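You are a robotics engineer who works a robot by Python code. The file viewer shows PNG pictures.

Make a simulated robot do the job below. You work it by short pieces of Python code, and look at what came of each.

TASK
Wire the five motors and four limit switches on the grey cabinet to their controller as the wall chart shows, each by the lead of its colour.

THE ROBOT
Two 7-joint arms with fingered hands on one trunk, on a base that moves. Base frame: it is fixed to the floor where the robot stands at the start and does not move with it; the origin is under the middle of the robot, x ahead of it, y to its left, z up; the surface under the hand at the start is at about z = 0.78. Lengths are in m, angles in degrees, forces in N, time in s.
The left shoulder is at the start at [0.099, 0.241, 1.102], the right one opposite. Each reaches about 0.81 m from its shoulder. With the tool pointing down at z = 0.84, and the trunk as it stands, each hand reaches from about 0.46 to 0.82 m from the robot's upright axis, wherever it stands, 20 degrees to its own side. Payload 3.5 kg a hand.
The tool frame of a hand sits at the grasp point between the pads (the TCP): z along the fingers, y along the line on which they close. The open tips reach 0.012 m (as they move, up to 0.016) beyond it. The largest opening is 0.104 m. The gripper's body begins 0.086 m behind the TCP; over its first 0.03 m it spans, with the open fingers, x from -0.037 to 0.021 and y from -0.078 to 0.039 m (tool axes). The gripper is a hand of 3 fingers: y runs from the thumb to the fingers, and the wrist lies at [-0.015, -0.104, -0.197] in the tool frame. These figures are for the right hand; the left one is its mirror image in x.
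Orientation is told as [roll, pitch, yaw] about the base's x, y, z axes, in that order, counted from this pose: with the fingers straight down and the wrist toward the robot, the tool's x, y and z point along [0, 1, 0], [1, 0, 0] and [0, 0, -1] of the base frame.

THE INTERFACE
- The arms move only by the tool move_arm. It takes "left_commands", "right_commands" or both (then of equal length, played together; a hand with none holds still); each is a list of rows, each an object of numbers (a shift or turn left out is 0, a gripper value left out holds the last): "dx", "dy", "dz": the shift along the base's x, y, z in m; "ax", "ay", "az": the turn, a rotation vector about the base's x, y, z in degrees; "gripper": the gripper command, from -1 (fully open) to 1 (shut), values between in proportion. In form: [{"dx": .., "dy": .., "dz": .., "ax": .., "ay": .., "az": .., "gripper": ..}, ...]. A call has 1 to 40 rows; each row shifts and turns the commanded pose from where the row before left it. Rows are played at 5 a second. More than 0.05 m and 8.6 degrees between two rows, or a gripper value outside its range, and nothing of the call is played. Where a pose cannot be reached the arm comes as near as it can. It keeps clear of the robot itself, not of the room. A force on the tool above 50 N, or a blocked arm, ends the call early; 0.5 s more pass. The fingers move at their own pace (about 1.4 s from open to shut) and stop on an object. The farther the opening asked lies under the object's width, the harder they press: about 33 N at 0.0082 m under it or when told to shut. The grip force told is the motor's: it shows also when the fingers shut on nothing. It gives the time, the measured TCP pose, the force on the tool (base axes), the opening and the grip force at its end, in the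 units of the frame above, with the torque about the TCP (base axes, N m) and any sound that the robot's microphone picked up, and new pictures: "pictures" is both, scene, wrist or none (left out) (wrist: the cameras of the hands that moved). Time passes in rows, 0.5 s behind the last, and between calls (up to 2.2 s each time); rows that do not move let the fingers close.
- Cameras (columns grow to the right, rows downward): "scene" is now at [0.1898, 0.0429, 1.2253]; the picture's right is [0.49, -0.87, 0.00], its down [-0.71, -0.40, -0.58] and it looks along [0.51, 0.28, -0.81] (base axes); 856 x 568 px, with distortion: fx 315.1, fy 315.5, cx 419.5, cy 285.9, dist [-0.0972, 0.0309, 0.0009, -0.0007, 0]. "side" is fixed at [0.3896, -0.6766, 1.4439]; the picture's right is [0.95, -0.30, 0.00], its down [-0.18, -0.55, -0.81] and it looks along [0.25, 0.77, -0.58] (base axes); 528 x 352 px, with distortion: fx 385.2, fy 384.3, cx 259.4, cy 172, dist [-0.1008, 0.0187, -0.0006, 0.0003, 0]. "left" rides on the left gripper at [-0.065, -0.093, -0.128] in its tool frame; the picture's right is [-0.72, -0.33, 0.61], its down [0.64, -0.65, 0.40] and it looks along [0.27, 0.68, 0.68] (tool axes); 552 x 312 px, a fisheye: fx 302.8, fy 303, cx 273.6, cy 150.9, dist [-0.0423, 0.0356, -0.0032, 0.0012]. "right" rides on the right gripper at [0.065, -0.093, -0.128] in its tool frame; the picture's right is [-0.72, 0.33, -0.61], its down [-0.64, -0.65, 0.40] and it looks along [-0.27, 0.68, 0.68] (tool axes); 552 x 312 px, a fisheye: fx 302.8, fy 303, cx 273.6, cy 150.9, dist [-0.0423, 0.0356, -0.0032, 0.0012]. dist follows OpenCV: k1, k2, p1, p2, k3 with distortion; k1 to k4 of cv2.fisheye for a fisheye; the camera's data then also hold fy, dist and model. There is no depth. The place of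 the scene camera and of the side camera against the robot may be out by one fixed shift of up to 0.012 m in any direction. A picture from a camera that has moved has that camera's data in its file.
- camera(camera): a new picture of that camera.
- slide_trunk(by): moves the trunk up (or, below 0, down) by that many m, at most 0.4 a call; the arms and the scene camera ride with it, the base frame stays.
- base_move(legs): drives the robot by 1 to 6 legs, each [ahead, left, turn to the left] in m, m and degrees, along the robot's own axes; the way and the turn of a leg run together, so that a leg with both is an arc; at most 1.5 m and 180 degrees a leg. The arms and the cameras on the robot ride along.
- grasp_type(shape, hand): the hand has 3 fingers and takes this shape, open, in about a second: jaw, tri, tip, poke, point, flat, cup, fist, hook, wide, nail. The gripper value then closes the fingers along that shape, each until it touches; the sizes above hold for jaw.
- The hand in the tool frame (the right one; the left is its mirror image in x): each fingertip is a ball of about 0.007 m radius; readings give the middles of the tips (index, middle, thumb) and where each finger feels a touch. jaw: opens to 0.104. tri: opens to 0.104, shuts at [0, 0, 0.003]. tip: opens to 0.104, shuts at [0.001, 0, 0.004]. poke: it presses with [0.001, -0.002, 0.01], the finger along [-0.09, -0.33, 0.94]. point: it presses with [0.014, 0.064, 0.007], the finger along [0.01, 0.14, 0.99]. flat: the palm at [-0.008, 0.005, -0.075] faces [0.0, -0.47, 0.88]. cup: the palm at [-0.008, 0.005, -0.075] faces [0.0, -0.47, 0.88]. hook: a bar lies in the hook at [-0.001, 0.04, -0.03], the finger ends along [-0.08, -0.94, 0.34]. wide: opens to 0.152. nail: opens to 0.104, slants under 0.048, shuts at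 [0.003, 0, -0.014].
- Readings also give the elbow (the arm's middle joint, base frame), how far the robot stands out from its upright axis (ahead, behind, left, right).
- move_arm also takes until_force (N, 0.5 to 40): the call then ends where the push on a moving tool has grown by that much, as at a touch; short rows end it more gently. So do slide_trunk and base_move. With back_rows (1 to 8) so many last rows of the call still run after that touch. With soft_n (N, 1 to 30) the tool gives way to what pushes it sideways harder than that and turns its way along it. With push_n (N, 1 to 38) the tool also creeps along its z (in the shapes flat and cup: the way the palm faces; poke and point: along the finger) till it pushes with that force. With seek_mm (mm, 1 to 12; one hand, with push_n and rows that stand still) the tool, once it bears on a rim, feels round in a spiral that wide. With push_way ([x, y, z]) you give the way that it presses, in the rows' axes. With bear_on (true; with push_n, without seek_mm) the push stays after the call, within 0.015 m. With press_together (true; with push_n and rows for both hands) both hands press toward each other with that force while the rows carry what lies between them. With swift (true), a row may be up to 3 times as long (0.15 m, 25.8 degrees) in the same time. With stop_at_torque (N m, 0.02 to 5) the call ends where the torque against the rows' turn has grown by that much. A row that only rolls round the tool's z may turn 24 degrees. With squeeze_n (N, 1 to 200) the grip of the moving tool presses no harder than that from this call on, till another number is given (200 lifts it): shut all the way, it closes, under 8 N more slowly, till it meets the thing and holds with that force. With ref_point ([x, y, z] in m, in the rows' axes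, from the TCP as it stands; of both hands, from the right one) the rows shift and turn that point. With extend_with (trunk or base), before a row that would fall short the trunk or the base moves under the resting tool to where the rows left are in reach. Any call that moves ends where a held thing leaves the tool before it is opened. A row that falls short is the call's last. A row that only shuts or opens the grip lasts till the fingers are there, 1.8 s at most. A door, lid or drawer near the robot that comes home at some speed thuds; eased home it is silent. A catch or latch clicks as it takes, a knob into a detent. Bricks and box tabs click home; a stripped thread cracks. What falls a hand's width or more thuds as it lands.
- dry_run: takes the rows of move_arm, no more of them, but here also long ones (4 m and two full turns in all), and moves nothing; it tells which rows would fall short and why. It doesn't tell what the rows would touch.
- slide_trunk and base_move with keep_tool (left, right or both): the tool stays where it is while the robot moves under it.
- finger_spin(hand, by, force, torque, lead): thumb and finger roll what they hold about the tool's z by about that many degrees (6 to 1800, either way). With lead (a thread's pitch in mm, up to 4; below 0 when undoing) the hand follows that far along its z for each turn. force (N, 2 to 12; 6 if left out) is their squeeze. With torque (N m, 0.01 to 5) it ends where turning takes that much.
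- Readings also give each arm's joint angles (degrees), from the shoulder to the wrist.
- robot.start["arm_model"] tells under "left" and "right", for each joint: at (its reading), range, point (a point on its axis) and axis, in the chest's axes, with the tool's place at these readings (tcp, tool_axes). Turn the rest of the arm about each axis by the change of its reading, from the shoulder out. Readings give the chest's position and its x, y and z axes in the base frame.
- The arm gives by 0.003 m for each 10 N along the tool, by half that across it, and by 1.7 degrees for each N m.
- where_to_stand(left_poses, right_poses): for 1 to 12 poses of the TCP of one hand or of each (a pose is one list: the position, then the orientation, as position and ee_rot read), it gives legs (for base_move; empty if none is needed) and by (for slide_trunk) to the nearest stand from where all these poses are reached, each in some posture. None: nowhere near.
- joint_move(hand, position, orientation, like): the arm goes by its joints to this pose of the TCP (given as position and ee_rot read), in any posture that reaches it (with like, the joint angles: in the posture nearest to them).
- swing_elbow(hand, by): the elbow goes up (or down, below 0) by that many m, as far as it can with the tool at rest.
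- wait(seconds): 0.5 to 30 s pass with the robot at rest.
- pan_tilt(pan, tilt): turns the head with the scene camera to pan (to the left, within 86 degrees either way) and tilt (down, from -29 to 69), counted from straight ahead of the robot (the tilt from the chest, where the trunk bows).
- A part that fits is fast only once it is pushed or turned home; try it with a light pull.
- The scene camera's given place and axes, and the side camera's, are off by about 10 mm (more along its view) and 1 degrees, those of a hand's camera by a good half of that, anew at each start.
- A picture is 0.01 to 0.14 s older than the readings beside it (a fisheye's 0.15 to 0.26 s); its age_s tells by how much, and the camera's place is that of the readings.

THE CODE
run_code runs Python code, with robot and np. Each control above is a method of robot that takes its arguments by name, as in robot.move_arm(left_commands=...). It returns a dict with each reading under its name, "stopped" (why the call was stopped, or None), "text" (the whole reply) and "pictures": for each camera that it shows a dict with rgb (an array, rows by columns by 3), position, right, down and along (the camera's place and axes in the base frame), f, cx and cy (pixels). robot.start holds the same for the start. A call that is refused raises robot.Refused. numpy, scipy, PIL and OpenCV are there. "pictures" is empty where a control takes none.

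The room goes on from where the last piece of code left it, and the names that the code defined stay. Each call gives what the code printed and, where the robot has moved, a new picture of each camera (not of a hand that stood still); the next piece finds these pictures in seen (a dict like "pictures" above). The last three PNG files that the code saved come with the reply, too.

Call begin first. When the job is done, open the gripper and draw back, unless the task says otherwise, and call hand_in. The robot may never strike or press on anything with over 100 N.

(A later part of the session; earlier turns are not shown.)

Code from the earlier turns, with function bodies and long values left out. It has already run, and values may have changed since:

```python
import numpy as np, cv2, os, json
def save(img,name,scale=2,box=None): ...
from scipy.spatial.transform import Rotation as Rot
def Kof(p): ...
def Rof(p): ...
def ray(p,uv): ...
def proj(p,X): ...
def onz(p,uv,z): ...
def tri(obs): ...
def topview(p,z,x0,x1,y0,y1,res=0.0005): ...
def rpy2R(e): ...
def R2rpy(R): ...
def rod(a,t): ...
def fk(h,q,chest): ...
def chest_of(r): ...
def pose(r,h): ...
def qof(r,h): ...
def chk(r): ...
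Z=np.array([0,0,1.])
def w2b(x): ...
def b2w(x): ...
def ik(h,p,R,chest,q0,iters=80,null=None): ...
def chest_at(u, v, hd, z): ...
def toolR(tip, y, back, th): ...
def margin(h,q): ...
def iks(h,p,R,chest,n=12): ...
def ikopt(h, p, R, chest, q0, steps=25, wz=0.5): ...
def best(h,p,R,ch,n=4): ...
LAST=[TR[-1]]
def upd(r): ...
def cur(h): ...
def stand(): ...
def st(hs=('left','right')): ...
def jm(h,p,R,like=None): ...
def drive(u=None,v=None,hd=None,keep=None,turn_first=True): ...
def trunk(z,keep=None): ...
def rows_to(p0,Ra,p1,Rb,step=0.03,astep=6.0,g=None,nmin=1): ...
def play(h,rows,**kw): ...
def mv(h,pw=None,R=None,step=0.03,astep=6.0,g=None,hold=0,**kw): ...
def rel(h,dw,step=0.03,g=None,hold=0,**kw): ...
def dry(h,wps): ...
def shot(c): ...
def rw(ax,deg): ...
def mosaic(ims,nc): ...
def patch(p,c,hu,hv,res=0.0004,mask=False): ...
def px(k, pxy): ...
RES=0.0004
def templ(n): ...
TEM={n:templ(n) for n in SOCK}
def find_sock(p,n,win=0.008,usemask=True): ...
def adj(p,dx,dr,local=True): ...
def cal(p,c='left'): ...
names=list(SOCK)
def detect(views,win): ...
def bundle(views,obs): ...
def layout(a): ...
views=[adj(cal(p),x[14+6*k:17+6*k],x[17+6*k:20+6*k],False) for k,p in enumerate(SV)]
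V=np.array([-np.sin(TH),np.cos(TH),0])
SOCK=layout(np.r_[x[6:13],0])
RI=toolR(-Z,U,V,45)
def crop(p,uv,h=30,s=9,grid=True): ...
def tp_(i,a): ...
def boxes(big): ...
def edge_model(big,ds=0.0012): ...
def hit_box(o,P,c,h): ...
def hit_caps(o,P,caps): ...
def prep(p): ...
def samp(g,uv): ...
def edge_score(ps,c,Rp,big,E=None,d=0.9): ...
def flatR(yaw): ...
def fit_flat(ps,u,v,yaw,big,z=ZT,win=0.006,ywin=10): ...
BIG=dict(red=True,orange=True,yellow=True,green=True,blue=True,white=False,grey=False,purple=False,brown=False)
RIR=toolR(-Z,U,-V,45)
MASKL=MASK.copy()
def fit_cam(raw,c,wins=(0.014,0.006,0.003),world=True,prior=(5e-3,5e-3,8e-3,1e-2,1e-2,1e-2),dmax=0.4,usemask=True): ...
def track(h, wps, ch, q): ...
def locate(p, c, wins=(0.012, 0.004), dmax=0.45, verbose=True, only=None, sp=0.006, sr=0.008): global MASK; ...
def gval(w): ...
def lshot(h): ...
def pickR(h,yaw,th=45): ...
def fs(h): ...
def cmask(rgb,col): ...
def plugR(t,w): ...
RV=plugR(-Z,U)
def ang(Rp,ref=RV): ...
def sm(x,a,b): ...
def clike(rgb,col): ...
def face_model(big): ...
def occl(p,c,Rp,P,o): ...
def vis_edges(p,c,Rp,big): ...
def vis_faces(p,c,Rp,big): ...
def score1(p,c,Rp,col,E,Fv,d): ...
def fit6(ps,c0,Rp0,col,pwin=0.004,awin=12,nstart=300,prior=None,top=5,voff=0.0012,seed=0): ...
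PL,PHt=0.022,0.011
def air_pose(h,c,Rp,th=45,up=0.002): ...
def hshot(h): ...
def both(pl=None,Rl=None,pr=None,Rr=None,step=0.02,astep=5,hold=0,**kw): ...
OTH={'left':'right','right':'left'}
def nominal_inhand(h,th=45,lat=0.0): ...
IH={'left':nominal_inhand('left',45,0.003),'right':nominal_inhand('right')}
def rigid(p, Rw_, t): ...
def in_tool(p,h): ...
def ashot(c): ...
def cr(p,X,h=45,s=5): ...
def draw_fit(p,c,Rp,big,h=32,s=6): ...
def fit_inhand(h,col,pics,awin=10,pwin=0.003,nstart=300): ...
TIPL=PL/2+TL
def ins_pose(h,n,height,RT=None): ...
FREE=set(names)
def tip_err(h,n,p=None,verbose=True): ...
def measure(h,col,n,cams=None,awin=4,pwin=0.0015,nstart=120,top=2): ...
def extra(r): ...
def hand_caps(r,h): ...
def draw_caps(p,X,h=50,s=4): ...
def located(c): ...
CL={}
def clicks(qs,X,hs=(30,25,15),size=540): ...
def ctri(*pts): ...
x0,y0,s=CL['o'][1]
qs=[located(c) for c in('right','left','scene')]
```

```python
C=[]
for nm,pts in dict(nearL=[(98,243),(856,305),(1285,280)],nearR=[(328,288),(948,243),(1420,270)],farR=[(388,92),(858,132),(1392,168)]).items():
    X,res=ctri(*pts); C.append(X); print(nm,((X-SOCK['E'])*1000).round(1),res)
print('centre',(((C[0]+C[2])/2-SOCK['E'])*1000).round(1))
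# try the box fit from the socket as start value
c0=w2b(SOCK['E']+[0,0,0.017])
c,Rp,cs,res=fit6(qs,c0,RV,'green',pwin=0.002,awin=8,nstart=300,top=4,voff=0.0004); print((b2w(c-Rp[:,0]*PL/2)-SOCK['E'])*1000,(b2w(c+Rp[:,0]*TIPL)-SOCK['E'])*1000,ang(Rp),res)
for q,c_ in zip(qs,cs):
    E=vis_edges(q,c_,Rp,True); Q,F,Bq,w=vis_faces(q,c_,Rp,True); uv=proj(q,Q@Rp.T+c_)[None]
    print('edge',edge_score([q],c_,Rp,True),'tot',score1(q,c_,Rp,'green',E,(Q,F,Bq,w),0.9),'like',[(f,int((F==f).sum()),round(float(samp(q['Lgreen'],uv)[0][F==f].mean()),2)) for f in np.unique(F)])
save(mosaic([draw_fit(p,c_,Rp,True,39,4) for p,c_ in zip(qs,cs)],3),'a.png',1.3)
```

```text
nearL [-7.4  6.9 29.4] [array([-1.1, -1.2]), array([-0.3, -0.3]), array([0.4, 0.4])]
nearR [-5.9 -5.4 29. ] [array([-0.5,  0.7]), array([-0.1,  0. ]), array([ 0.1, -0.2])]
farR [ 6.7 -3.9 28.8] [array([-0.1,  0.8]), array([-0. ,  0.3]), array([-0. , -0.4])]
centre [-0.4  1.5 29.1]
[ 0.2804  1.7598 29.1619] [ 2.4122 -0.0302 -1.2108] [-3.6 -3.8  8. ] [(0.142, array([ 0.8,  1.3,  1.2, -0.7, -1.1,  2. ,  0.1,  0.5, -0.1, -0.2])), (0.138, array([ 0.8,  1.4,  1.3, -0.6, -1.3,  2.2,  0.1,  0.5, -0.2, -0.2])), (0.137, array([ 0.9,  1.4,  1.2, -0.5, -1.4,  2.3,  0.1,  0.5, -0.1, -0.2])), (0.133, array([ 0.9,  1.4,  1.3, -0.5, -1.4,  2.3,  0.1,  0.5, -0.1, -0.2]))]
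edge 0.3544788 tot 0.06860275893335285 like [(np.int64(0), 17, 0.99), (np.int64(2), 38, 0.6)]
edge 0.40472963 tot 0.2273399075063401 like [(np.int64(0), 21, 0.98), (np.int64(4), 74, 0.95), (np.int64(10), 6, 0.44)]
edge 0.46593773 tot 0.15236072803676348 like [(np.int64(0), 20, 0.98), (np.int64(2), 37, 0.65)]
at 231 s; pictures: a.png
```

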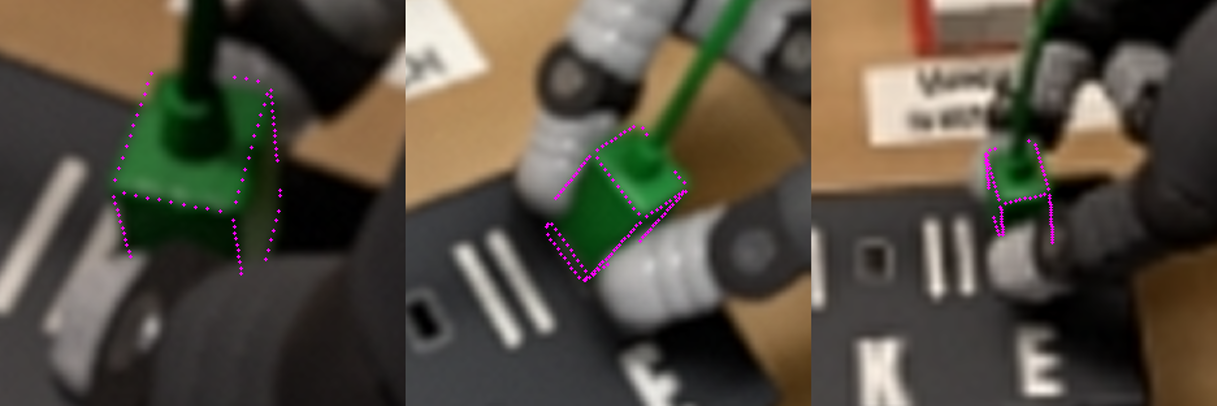

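```python
rel('right',(0,0,0.006),step=0.003,hold=3); fs('right')
for i in range(4):
    upd(robot.wait(seconds=1.0)); fs('right')
def measure(h,col,n,cams=None,awin=5,pwin=0.002,nstart=200,top=3):
    cams=cams or [h,OTH[h],'scene']; qs=[]; ks=[]
    for c in cams:
        p=ashot(c); q,x,k=locate(p,c,wins=(0.006,0.003),dmax=0.7 if c=='scene' else 0.36,verbose=False,only=[m for m in names if m in FREE],sp=0.002,sr=0.003)
        D=Rof(q)@Rof(p).T
        if c==h:
            tp,tR=pose(p['rd'],h); tp=q['position']+D@(tp-p['position']); tR=D@tR
            caps=[(q['position']+D@(a-p['position']),q['position']+D@(b-p['position']),r_) for a,b,r_ in hand_caps(p['rd'],h)]+hand_caps(p['rd'],OTH[h])
        q['caps']=caps; qs.append(q); ks.append(k)
    c0=tp+tR@IH[h][0]; Rp0=tR@IH[h][1]
    pr=lambda cc,RR: np.sum(((cc-c0)/0.003)**2)+(np.degrees(Rot.from_matrix(RR@Rp0.T).magnitude())/8)**2
    c,Rp,cs,res=fit6(qs,c0,Rp0,col,pwin=pwin,awin=awin,nstart=nstart,top=top,voff=0.0005,prior=pr)
    e=b2w(c+Rp[:,0]*TIPL)-SOCK[n]; e0=b2w(c0+Rp0[:,0]*TIPL)-SOCK[n]
    print(h,n,'tip mm',(e*1000).round(1),'(was',(e0*1000).round(1),') top',((b2w(c-Rp[:,0]*PL/2)-SOCK[n])*1000).round(1),'ang',ang(Rp),'marks',ks,'score',[r_[0] for r_ in res])
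    IH[h]=(tR.T@(c-tp),tR.T@Rp); CL['qs']=qs
    return e,Rp,[draw_fit(p,c_,Rp,BIG[col],39,4) for p,c_ in zip(qs,cs)]
PHt=0.0115; EM={b:edge_model(b) for b in(True,False)}; FM={b:face_model(b) for b in(True,False)}
tp,tR=cur('right'); IH['right']=(tR.T@(w2b([-0.0,0.0,0.0015])),tR.T@RV)
mv('left',(0.45,-0.27,0.885),RI,hold=2)
e,Rp,ims=measure('right','green','E',nstart=500,top=4)
save(mosaic(ims,3),'a.png',1.3)
```

```text
right p [ 0.426  -0.3571  0.8578] F [-0.3  0.2 -0.1] gap 0.0098 grip 12.0 tips [0.0015, 0.0097, 0.0045] [-0.0017, -0.0138, 0.0029] touch [[0.0012, 0.006, 0.0043], None, [-0.0013, -0.0091, 0.0033]]
right p [ 0.426  -0.3572  0.8577] F [0.3 0.1 0. ] gap 0.0098 grip 11.9 tips [0.0015, 0.0097, 0.0045] [0.0008, -0.014, 0.0035] touch [[0.0011, 0.0059, 0.0041], None, [0.0008, -0.0093, 0.0033]]
right p [ 0.426  -0.3571  0.8577] F [ 0.1 -0.1 -0.1] gap 0.0098 grip 11.4 tips [0.0015, 0.0097, 0.0045] [0.0008, -0.014, 0.0035] touch [[0.0011, 0.006, 0.0036], None, [0.0012, -0.0099, 0.0034]]
right p [ 0.426  -0.3571  0.8577] F [ 0.2 -0.2 -0.1] gap 0.0098 grip 11.2 tips [0.0015, 0.0097, 0.0045] [0.0008, -0.014, 0.0035] touch [[0.0005, 0.0068, 0.0046], None, [0.0015, -0.0088, 0.0027]]
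right p [ 0.426  -0.3571  0.8577] F [-0.2 -0.2 -0.1] gap 0.0098 grip 12.2 tips [0.0015, 0.0097, 0.0045] [0.0008, -0.014, 0.0035] touch [[0.0013, 0.0057, 0.0039], None, [0.0009, -0.0083, 0.0026]]
right E tip mm [-1.   0.4  2. ] (was [1.  4.2 2.7] ) top [ 1.5  2.2 32.4] ang [-3.2  4.8  2.2] marks [11, 3, 9] score [0.201, 0.194, 0.189, 0.187]
at 238 s; pictures: scene, right, left, side, a.png
```

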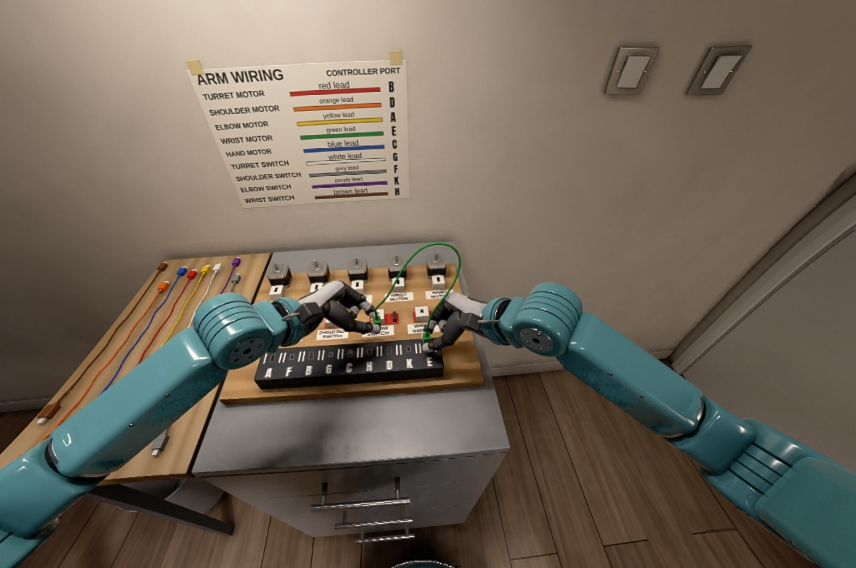

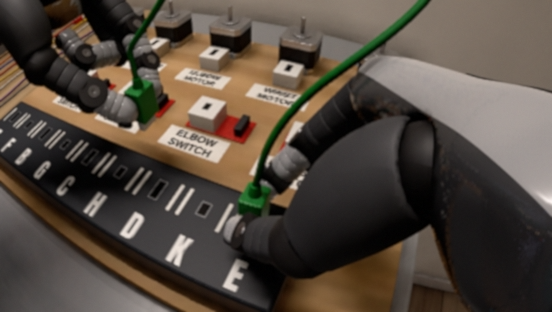

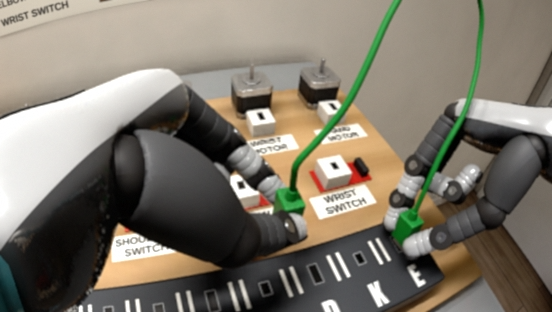

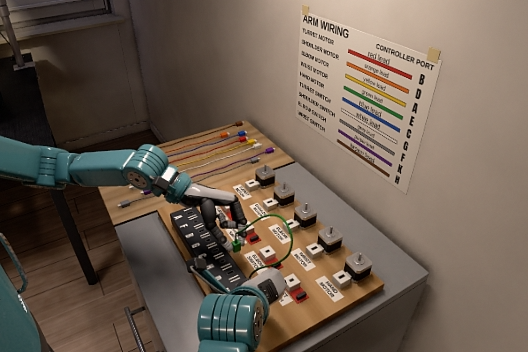

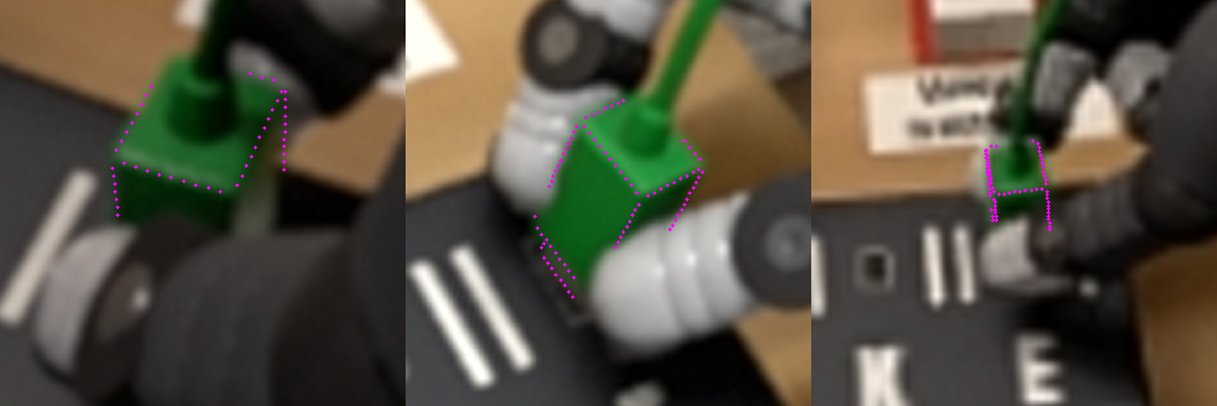

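```python
def correct(h,e,Rp,height,gain=0.8):
    # turn the plug upright about its tip and put the tip over the slot
    rv=Rot.from_matrix(RV@Rp.T).as_rotvec()*gain; tp,tR=cur(h); c,Rq=IH[h]; tip=tR@(c+Rq[:,0]*TIPL)
    D=Rot.from_rotvec(rv).as_matrix(); d=w2b([-e[0],-e[1],height-e[2]])+tip-D@tip
    return play(h,rows_to(np.zeros(3),np.eye(3),d,D,0.004,3)+[{'dx':0.}]*2)
correct('right',e,Rp,0.003)
e,Rp,ims=measure('right','green','E')
rel('right',(-e[0],-e[1],0),hold=1)
z0=b2w(cur('right')[0])[2]
r=upd(robot.move_arm(right_commands=[{'dx':0.}]*10,push_n=12,seek_mm=3,push_way=[0,0,-1])); fs('right'); print(extra(r),'went',b2w(cur('right')[0])[2]-z0)
e,Rp,ims2=measure('right','green','E',pwin=0.004,nstart=500)
save(mosaic(ims+ims2,3),'a.png',1.1)
```

```text
right E tip mm [0.8 0.2 3.8] (was [-1.5 -3.5  4.6] ) top [ 1.3 -0.5 34.3] ang [1.3 0.9 1.2] marks [11, 3, 9] score [0.156, 0.148, 0.147]
right p [ 0.4282 -0.3586  0.8487] F [ 0.7 -0.7  5.8] gap 0.0073 grip 12.1 tips [0.0015, 0.0102, 0.004] [0.0009, -0.0141, 0.0037] touch [[0.0014, 0.0062, 0.0043], None, [0.0009, -0.0092, 0.0042]]
['the right tool went since the first touch: [0.0006, 0.0013, -0.0041]'] went -0.01090000000000002
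right E tip mm [ 2.4  0.3 -4.8] (was [ 3.6  2.8 -8.2] ) top [ 0.4  3.5 25.5] ang [-6.2 -3.7  2.7] marks [9, 3, 9] score [0.152, 0.152, 0.151]
at 257 s; pictures: scene, right, side, a.png
```

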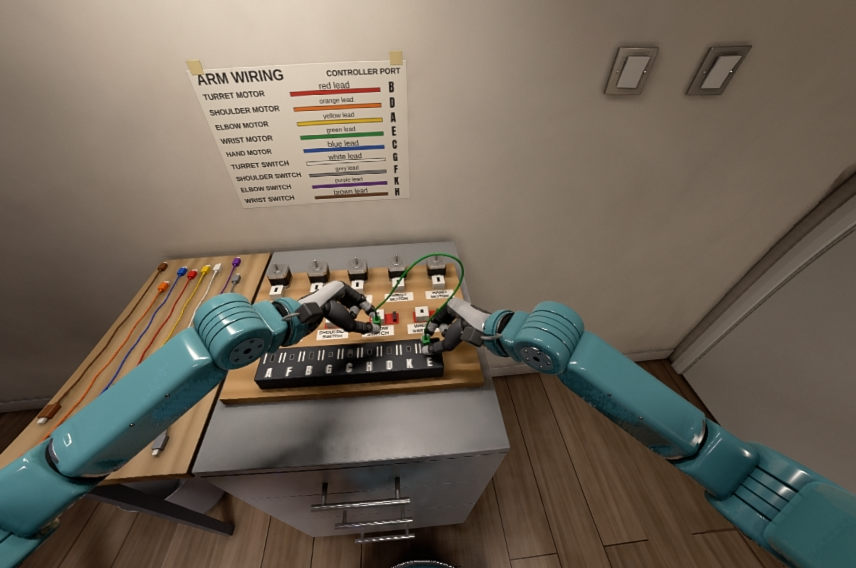

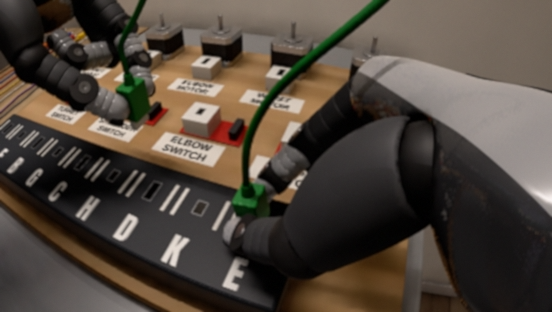

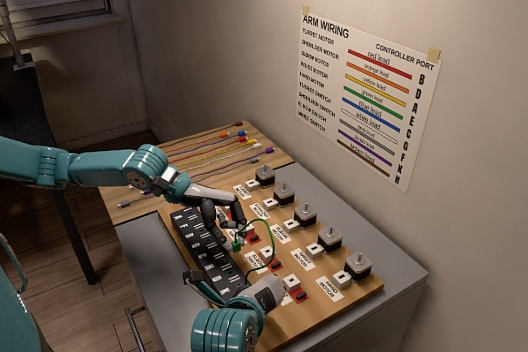

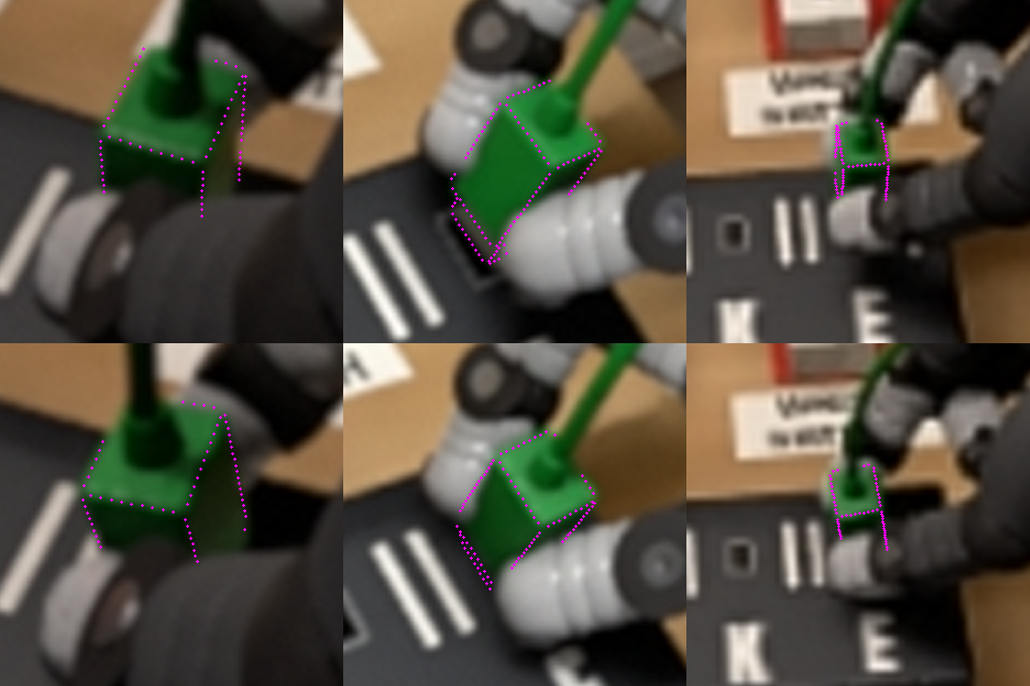

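```python
rel('right',(0,-0.001,0.003),hold=2); fs('right')
play('right',[{'gripper':gval(0.024)},{'dx':0.},{'dx':0.}]); fs('right')
rel('right',(0,-0.025,0.025),step=0.01,hold=2)
def seat(col,n,cams=('right','left','scene'),depth=0.008,tilt=8):
    qs=[]
    for c in cams:
        p=ashot(c); qs.append(locate(p,c,wins=(0.006,0.003),dmax=0.7 if c=='scene' else 0.36,verbose=False,only=[m for m in names if m in FREE],sp=0.002,sr=0.003)[0])
    S=w2b(SOCK[n]); c0=S+Z*(TIPL-depth)
    def pr(cc,RR):
        t=RR[:,0]; m=cc+t*((cc-S)@Z)/max(-t@Z,0.5); return np.sum(((m-S)[:2]/0.001)**2)
    c,Rp,cs,res=fit6(qs,c0,RV,col,pwin=0.003,awin=tilt,nstart=400,top=3,voff=0.0005,prior=pr)
    top=b2w(c-Rp[:,0]*PL/2)-SOCK[n]; print(col,n,'top mm',(top*1000).round(1),'ang',ang(Rp),'score',[r_[0] for r_ in res]); CL['qs']=qs
    return c,Rp,[draw_fit(p,c_,Rp,BIG[col],39,4) for p,c_ in zip(qs,cs)]
c,Rp,ims=seat('green','E',depth=0.005)
save(mosaic(ims,3),'a.png',1.3)
```

```text
right p [ 0.4278 -0.3592  0.8499] F [ 0.7 -0.6  2.2] gap 0.0073 grip 12.3 tips [0.0015, 0.0102, 0.004] [0.0009, -0.0141, 0.0037] touch [[0.0005, 0.0058, 0.0035], None, [0.0004, -0.0083, 0.0029]]
right p [ 0.4263 -0.3586  0.8498] F [ 0.4 -0.4  0.4] gap 0.0242 grip 0.0 tips [-0.0006, 0.0185, 0.0046] [-0.0005, -0.0193, 0.0029] touch [None, None, [-0.0045, -0.0224, 0.012]]
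green E top mm [-0.4  2.3 25.3] ang [-4.9 -3.   2. ] score [0.28, 0.28, 0.28]
at 261 s; pictures: scene, right, side, a.png
```

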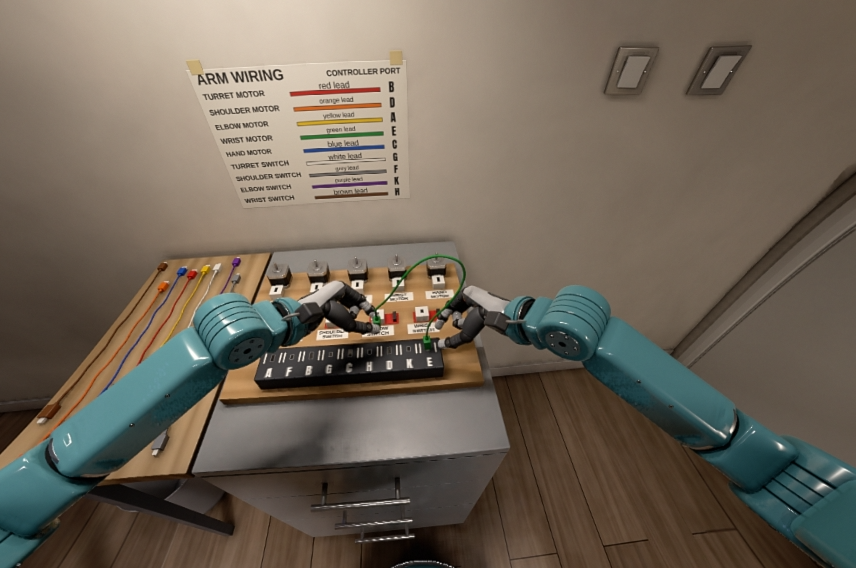

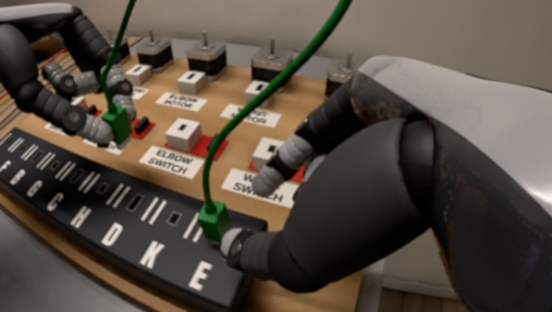

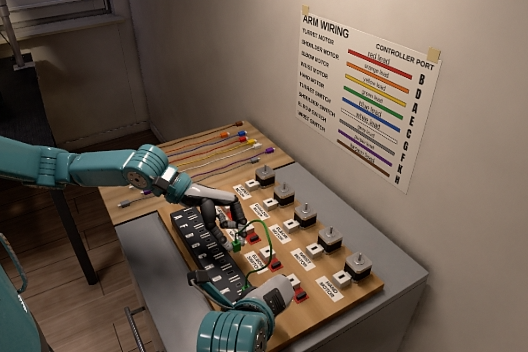

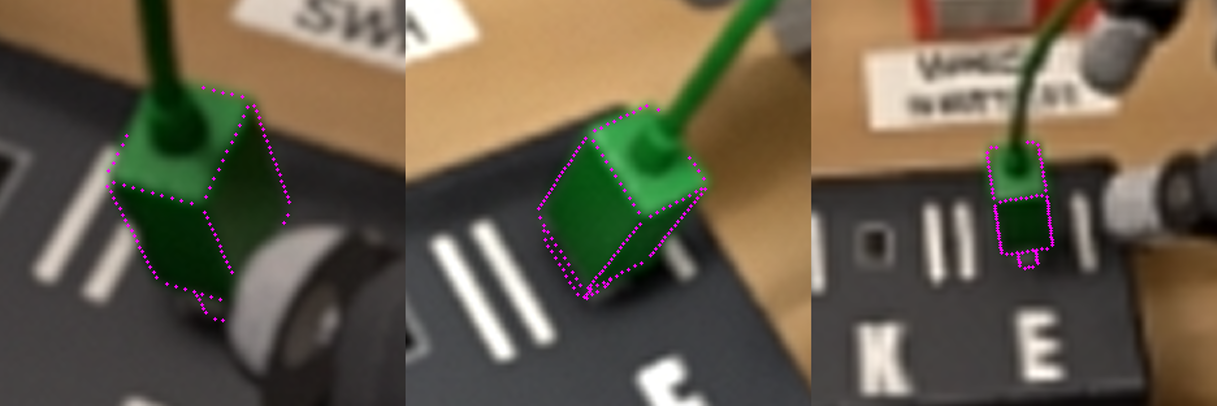

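```python
def true_tool(h):
    p=ashot(h); q,x,k=locate(p,h,wins=(0.006,0.003),dmax=0.36,verbose=False,only=[m for m in names if m in FREE],sp=0.002,sr=0.003)
    tp,tR=pose(p['rd'],h); D=Rof(q)@Rof(p).T
    return q['position']+D@(tp-p['position']),D@tR
def servo(h,pb,R,n=2,tol=0.0007,**kw):
    for i in range(n):
        tp,tR=true_tool(h)
        if i and np.linalg.norm(pb-tp)<tol: break
        play(h,rows_to(tp,tR,pb,R,0.008,5,**kw)+[{'dx':0.}]*2)
pg,Rg=air_pose('right',c,RV,th=55,up=0.0035)
servo('right',pg-0.012*V+0.004*Z,Rg,1); servo('right',pg,Rg,2); print(b2w(true_tool('right')[0]-pg))
play('right',[{'gripper':1.0},{'dx':0.},{'dx':0.}],squeeze_n=12); fs('right')
rel('right',(0,-0.002,0),hold=2); fs('right')
for i in range(10):
    r=rel('right',(0,-0.0002,-0.001),hold=3); fs('right')
    if extra(r): print(extra(r))
    if b2w(r['right_mean force'])[2]>12: break
c,Rp,ims=seat('green','E',depth=0.007)
save(mosaic(ims,3),'a.png',1.3)
```

```text
[-0.0009  0.0008  0.    ]
right p [ 0.4248 -0.3607  0.8571] F [ 0.7 -0.1  0.3] gap 0.0114 grip 12.0 tips [0.002, 0.0109, 0.004] [-0.0003, -0.0134, 0.0023] touch [[0.0007, 0.0076, 0.0037], None, [-0.0007, -0.0086, 0.0019]]
right p [ 0.4267 -0.3629  0.8577] F [0.5 0.5 0. ] gap 0.011 grip 11.5 tips [0.002, 0.0109, 0.004] [-0.0007, -0.0145, 0.0033] touch [[0.0004, 0.0057, 0.0036], None, [-0.0001, -0.0091, 0.002]]
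right p [ 0.4264 -0.3633  0.8581] F [0.5 0.8 0. ] gap 0.0116 grip 12.0 tips [0.002, 0.0109, 0.004] [0.0006, -0.0143, 0.0015] touch [[0.001, 0.007, 0.0045], None, [0.0013, -0.0078, 0.0018]]
right p [ 0.426  -0.3633  0.8576] F [1.9 0.7 1.1] gap 0.0117 grip 12.4 tips [0.002, 0.0109, 0.004] [0.0006, -0.0143, 0.0015] touch [[0.0021, 0.0069, 0.004], None, [0.001, -0.0082, 0.0021]]
right p [ 0.4266 -0.3622  0.8563] F [2.1 0.1 3.8] gap 0.0118 grip 12.3 tips [0.002, 0.0109, 0.004] [0.0016, -0.0145, 0.002] touch [[0.0012, 0.0071, 0.0041], None, [0.0012, -0.0088, 0.002]]
right p [ 0.4256 -0.3639  0.8557] F [1.9 0.8 4.1] gap 0.0118 grip 11.9 tips [0.002, 0.0109, 0.004] [0.0016, -0.0145, 0.002] touch [[0.0006, 0.0076, 0.0037], None, [0.0013, -0.0084, 0.0021]]
right p [ 0.4256 -0.3639  0.8553] F [1.8 0.  6.4] gap 0.0121 grip 11.7 tips [0.0025, 0.0115, 0.0042] [0.0016, -0.0145, 0.002] touch [[0.0008, 0.0073, 0.0038], None, [0.001, -0.0079, 0.0029]]
right p [ 0.4263 -0.3639  0.8563] F [ 2.1 -0.2  7.9] gap 0.0122 grip 12.3 tips [0.0025, 0.0115, 0.0042] [0.0016, -0.0145, 0.002] touch [[0.001, 0.0073, 0.0043], None, [0.0013, -0.0078, 0.0018]]
right p [ 0.4265 -0.3642  0.8561] F [2.  0.1 7.7] gap 0.0121 grip 12.2 tips [0.0025, 0.0115, 0.0042] [0.0016, -0.0145, 0.002] touch [[0.0005, 0.0069, 0.0042], None, [0.0009, -0.0087, 0.0018]]
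right p [ 0.4261 -0.3652  0.8552] F [ 1.  -0.4  8.9] gap 0.0124 grip 11.9 tips [0.0025, 0.0115, 0.0042] [0.0016, -0.0145, 0.002] touch [[0.0014, 0.0072, 0.0042], None, [0.0025, -0.0088, 0.0022]]
right p [ 0.4259 -0.3653  0.8551] F [ 1.9 -0.4  9.2] gap 0.0124 grip 12.5 tips [0.0025, 0.0115, 0.0042] [0.0016, -0.0145, 0.002] touch [[0.0011, 0.0066, 0.0047], None, [0.0022, -0.0081, 0.0016]]
right p [ 0.4259 -0.3653  0.8547] F [ 2.  -0.8 10.2] gap 0.0124 grip 12.2 tips [0.0025, 0.0115, 0.0042] [0.0015, -0.0136, 0.0016] touch [[0.0016, 0.0071, 0.0043], None, [0.0017, -0.0084, 0.0033]]
green E top mm [-0.6 -1.7 26. ] ang [ 3.2 -2.5 -5.1] score [0.059, 0.056, 0.055]
at 276 s; pictures: scene, right, side, a.png
```

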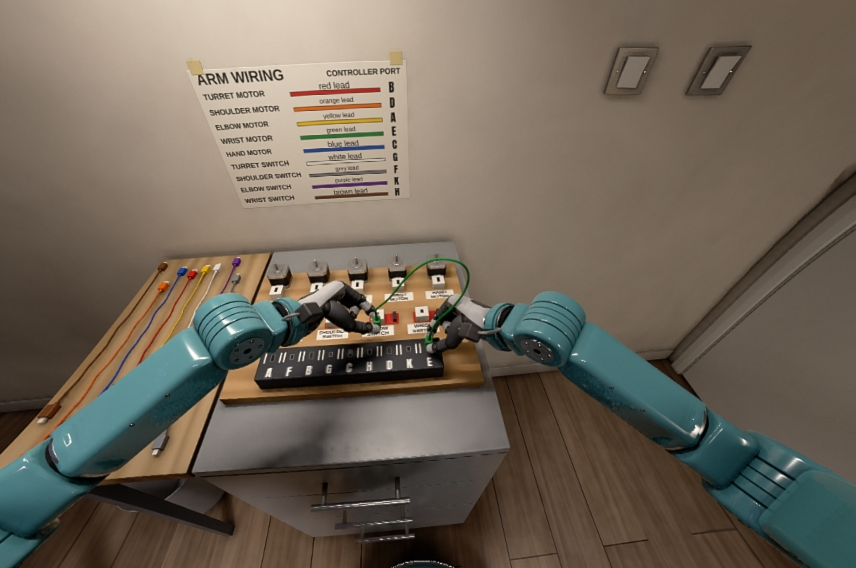

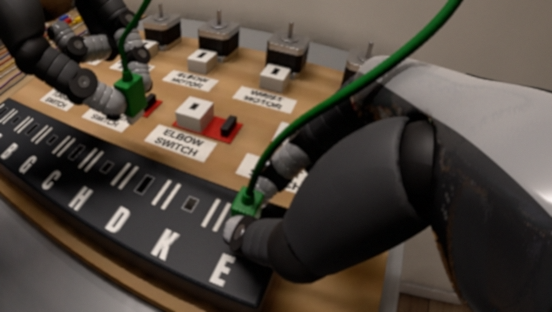

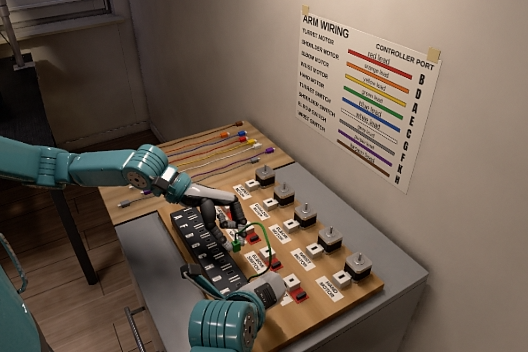

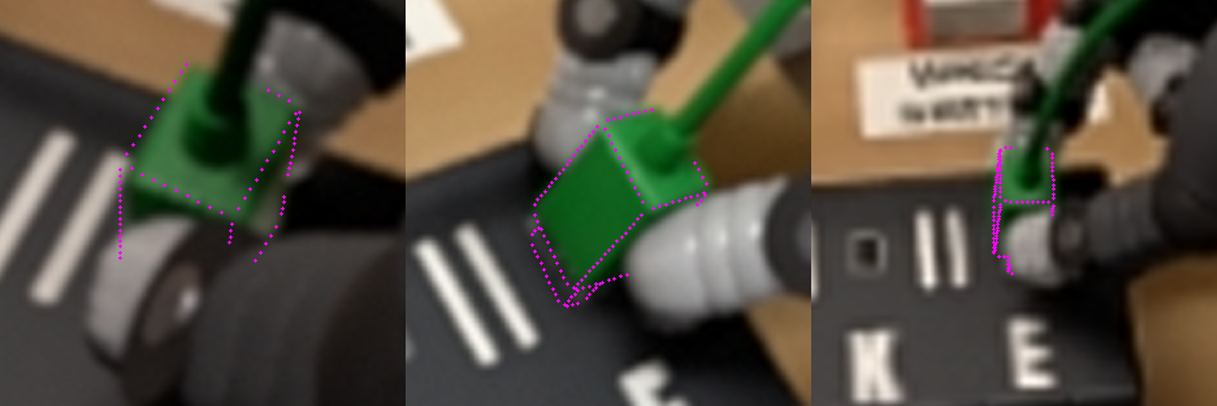

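```python
def fq(h):
    r=LAST[0]; print(b2w(r[h+'_position']),'F',b2w(r.get(h+'_mean force',r[h+'_contact_force'])).round(1),'gap',r[h+'_finger_gap'],'grip',r[h+'_grasp_force'],'x',r[h+'_fingertips'][0][0],r[h+'_fingertips'][2][0],extra(r) or '')
play('right',[{'gripper':1.0},{'dx':0.},{'dx':0.}],squeeze_n=18); fq('right')
for i in range(10):
    r=rel('right',(0.0002,0.0001,-0.001),hold=3); fq('right')
    if b2w(r['right_mean force'])[2]>19 or extra(r): break
c,Rp,ims=seat('green','E',depth=0.007)
save(mosaic(ims,3),'a.png',1.3)
```

```text
[ 0.4246 -0.365   0.8542] F [ 1.6 -1.1  9.2] gap 0.0108 grip 18.0 x 0.0064 0.0028 
[ 0.4261 -0.3649  0.8532] F [ 2.2 -1.   9.4] gap 0.0099 grip 18.4 x 0.001 0.0017 
[ 0.4261 -0.3659  0.8515] F [ 1.1 -1.2  9.2] gap 0.0116 grip 18.0 x 0.0036 0.0036 
[ 0.4264 -0.3657  0.8506] F [ 1.1 -1.1  8.8] gap 0.0116 grip 18.1 x 0.0036 0.0036 ['heard: snap']
green E top mm [-0.2 -0.3 22.4] ang [-0.8 -2.2  2.4] score [0.1, 0.085, 0.083]
at 280 s; pictures: scene, right, side, a.png
```

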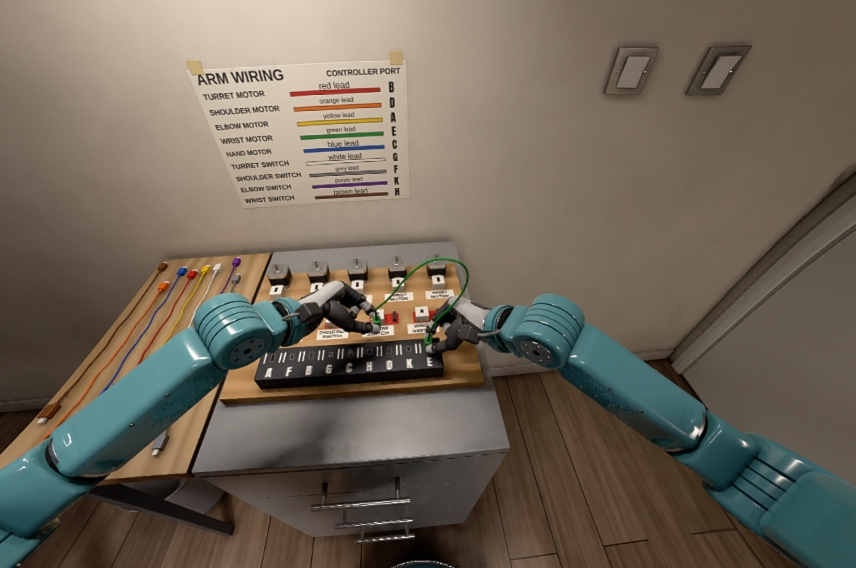

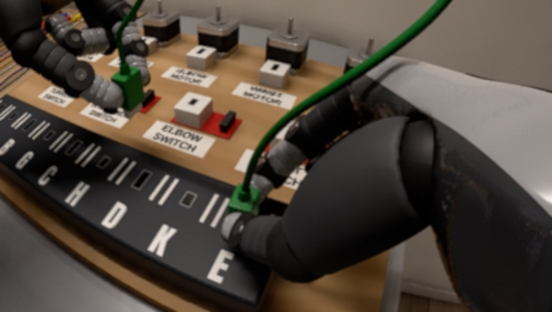

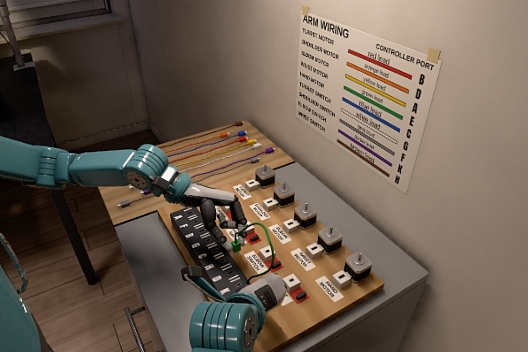

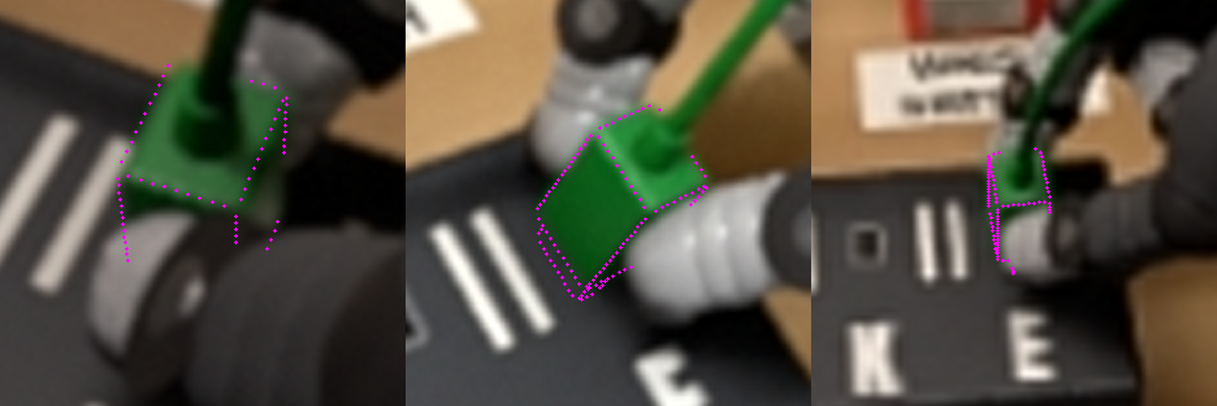

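```python
r=rel('right',(0,0,-0.0015),hold=3); fq('right')
play('right',[{'gripper':1.0}],squeeze_n=12)
for i in range(12):
    r=rel('right',(0,0.0002,0.002 if b2w(LAST[0]['right_contact_force'])[2]>3 else 0.001),hold=3); fq('right')
    if b2w(r['right_mean force'])[2]<-2.5: break
rel('right',(0,0,-0.002),hold=2); fq('right')
play('right',[{'gripper':gval(0.026)},{'dx':0.},{'dx':0.}])
rel('right',(0,-0.03,0.02),step=0.01,hold=2)
c,Rp,ims=seat('green','E'); FREE.discard('E')
save(mosaic(ims,3),'a.png',1.0)
```

```text
[ 0.4252 -0.3657  0.8486] F [ 0.2 -1.4 10.5] gap 0.0114 grip 17.8 x 0.0047 0.0036 
[ 0.4278 -0.3651  0.8499] F [1.2 0.  9. ] gap 0.0107 grip 12.4 x 0.0018 0.003 
[ 0.4272 -0.3641  0.85  ] F [1.  0.2 6.1] gap 0.011 grip 11.8 x 0.0018 0.0025 
[ 0.4269 -0.3646  0.8515] F [1.6 1.1 4.8] gap 0.0099 grip 12.1 x 0.0018 0.0016 
[ 0.4269 -0.3643  0.852 ] F [1.6 1.2 2.1] gap 0.0098 grip 12.1 x 0.0008 0.0016 
[ 0.4253 -0.3641  0.8515] F [ 2.2  0.7 -0.3] gap 0.0095 grip 11.9 x 0.0007 0.0009 
[ 0.4254 -0.3638  0.8518] F [0.9 0.7 0.3] gap 0.0094 grip 12.8 x 0.0014 0.0006 
[ 0.4266 -0.3637  0.8532] F [0.9 0.8 0. ] gap 0.0089 grip 11.8 x 0.0014 0.0002 
[ 0.4266 -0.3623  0.8535] F [-0.1  0.1 -1.1] gap 0.0088 grip 11.9 x 0.0014 0.0002 
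[ 0.4268 -0.3626  0.854 ] F [-0.2  0.6 -2.6] gap 0.0088 grip 12.0 x 0.0014 0.0002 
[ 0.4269 -0.3631  0.8533] F [0.9 0.7 0.4] gap 0.0088 grip 11.8 x 0.0014 0.0002 
green E top mm [-1.   0.  21.2] ang [-1.1 -3.9  5.3] score [0.239, 0.239, 0.239]
at 294 s; pictures: scene, right, side, a.png
```

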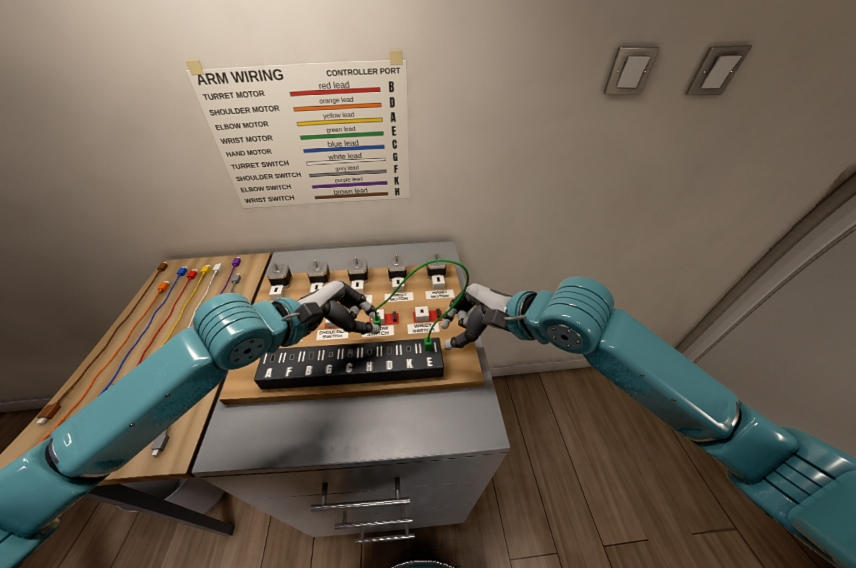

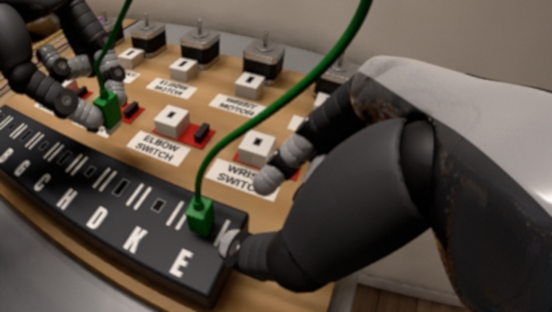

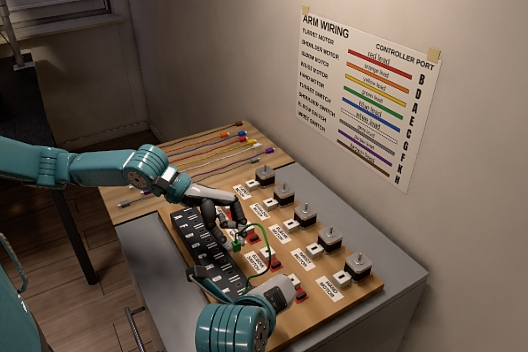

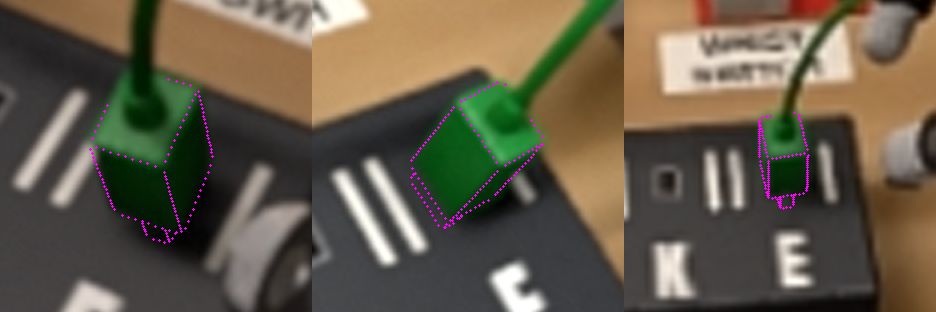

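```python
MASK=MASKL
def ncc(a,b): a=a-a.mean(); b=b-b.mean(); return float((a*b).sum()/np.sqrt((a*a).sum()*(b*b).sum()+1e-9))
def clean(c,hu,hv,dmax=0.33):
    out=[]
    for p in views:
        d=np.linalg.norm(w2b(c)-p['position'])
        if d>dmax: continue
        im,_,_,m=patch(p,c,hu,hv,RES,True)
        if not m.any(): out.append((d/abs(ray(p,proj(p,w2b(c)))[0][2])**0.5,im.astype(np.float32).mean(2)))
    out.sort(key=lambda a:a[0]); return [o[1] for o in out]
sc_z=[]
for z in np.arange(0.792,0.803,0.001):
    s=[]
    for n in('sm','em','wm','hm','ss','es','ws'):
        L=clean(np.array([SOCK[n][0]-0.035,SOCK[n][1],z]),0.014,0.03); s+=[ncc(L[0],l) for l in L[1:]]
    sc_z.append((round(z,4),round(np.mean(s),3)))
print(sc_z)
zs=np.array(sc_z); i=zs[:,1].argmax(); pf=np.polyfit(zs[i-1:i+2,0],zs[i-1:i+2,1],2); ZB=-pf[1]/2/pf[0]; print('board z',ZB)
MARK={}
def addmark(nm,c,hu,hv):
    hu=round(hu/RES)*RES; hv=round(hv/RES)*RES; L=clean(c,hu,hv,0.36)
    if len(L)<1: print('none for',nm); return
    t=np.mean([(l-l.mean())/l.std() for l in L[:3]],0).astype(np.float32); SOCK[nm]=np.array(c); TEM[nm]=(t,hu,hv); MARK[nm]=len(L)
for n in 'AFBGCHDKE':
    addmark('let_'+n,SOCK[n]+[-0.032,0,0],0.012,0.009)
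    if n!='E': addmark('bar_'+n,SOCK[n]+[0,-0.017,0],0.014,0.007)
for n in 'tm sm em wm hm ts ss es ws'.split():
    for k,dv in(('L',0.018),('R',-0.018)): addmark('lab'+k+n,np.array([SOCK[n][0]-0.036,SOCK[n][1]+dv,ZB]),0.0148,0.0148)
print(MARK)
names=list(SOCK); FREE|=set(MARK)
T=[cv2.resize(np.clip(TEM[n][0]*50+128,0,255).astype(np.uint8),(60,70)) for n in MARK]
save(np.dstack([mosaic(T,12)]*3),'a.png',1.3)
for c in('left','right','scene'): located(c)
```

```text
[(np.float64(0.792), np.float64(0.408)), (np.float64(0.793), np.float64(0.434)), (np.float64(0.794), np.float64(0.466)), (np.float64(0.795), np.float64(0.505)), (np.float64(0.796), np.float64(0.552)), (np.float64(0.797), np.float64(0.607)), (np.float64(0.798), np.float64(0.672)), (np.float64(0.799), np.float64(0.747)), (np.float64(0.8), np.float64(0.827)), (np.float64(0.801), np.float64(0.901)), (np.float64(0.802), np.float64(0.951)), (np.float64(0.803), np.float64(0.961))]
code56:18: RankWarning: Polyfit may be poorly conditioned
  zs=np.array(sc_z); i=zs[:,1].argmax(); pf=np.polyfit(zs[i-1:i+2,0],zs[i-1:i+2,1],2); ZB=-pf[1]/2/pf[0]; print('board z',ZB)
board z -0.03318470031084739
none for labLtm
none for labRtm
none for labLsm
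none for labRsm
none for labLem
none for labRem
none for labLwm
none for labRwm
none for labLhm
none for labRhm
none for labLts
none for labRts
none for labLss
none for labRss
none for labLes
none for labRes
none for labLws
none for labRws
{'let_A': 1, 'bar_A': 2, 'let_F': 1, 'bar_F': 3, 'let_B': 2, 'bar_B': 7, 'let_G': 4, 'bar_G': 7, 'let_C': 5, 'bar_C': 6, 'let_H': 4, 'bar_H': 8, 'let_D': 6, 'bar_D': 6, 'let_K': 3, 'bar_K': 4, 'let_E': 5}
locate left 6 shift mm [-0.1  0.4 -0.5] rot deg [ 0.02  0.12 -0.05] cost 1.1
locate right 22 shift mm [0.6 1.5 0.9] rot deg [0.01 0.07 0.13] cost 12.3
locate scene 26 shift mm [0.6 0.3 0.5] rot deg [-0.02 -0.02  0.01] cost 4.3
at 294 s; pictures: a.png
```

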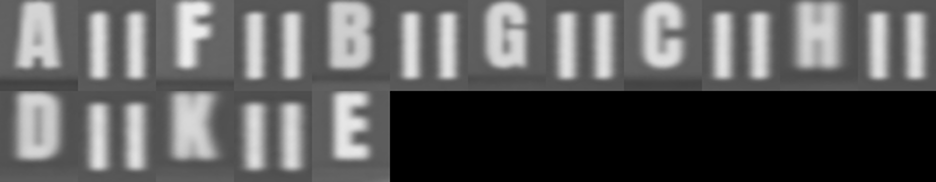

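```python
ZB=0.8027
for n in 'AFBGCHDKE': addmark('let_'+n,SOCK[n]+[-0.0295,0,0],0.012,0.009)
for n in 'tm sm em wm hm ts ss es ws'.split():
    for k,dv in(('L',0.018),('R',-0.018)): addmark('lab'+k+n,np.array([SOCK[n][0]-0.036,SOCK[n][1]+dv,ZB]),0.0148,0.0148)
names=list(SOCK); FREE|=set(MARK); print(len(MARK))
rel('right',(0,-0.07,0.01),step=0.02)
mv('right',(0.46,-0.47,0.90),RIR,g=gval(0.012))
mv('left',(0.50,-0.29,0.92),RI)
pw,R=ins_pose('left','wm',0.012); print(pw,R2rpy(R))
print(dry('left',[(pw+[0,0,0.04],R),(pw,R)])['text'][:200])
mv('left',pw+[0,0,0.04],R)
mv('right',(0.60,-0.45,0.89),RIR); mv('right',(0.605,-0.40,0.875),RIR)
mv('left',pw,R,step=0.015,hold=3); st()
e,Rp,ims=measure('left','green','wm',nstart=400)
save(mosaic(ims,3),'a.png',1.3)
```

```text
none for labLtm
34
[ 0.6166 -0.3053  0.856 ] [-49.5384   1.1247  10.9871]
every row is in reach
left fingertips at the last pose, as now bent (base frame): [[0.68, -0.156, 0.853], [0.656, -0.106, 0.886], [0.656, -0.159, 0.853]]
left w [ 0.617  -0.304   0.8556] rot [-49.7, 1.0, 11.3] F [ 0.3 -0.1 -0.3] gap 0.0107 grip 13.4 q [62, 8, -45, 48, 72, -37, 24] elb [ 0.26 -0.04  1.  ]
right w [ 0.6041 -0.4021  0.8753] rot [45.1, 0.2, 13.0] F [-0.3 -0.3 -0.6] gap 0.0119 grip 0.0 q [56, 22, -39, 66, 65, -46, 31] elb [ 0.23 -0.64  0.99]
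stand [-0.0653 -0.3035  0.2724  1.1696] t 301.9
left wm tip mm [ 0.8  2.8 11.3] (was [ 2.3  2.5 12.4] ) top [ 0.6  3.6 41.8] ang [-1.4 -0.4 -6. ] marks [4, 5, 39] score [0.215, 0.213, 0.213]
at 302 s; pictures: scene, right, left, side, a.png
```

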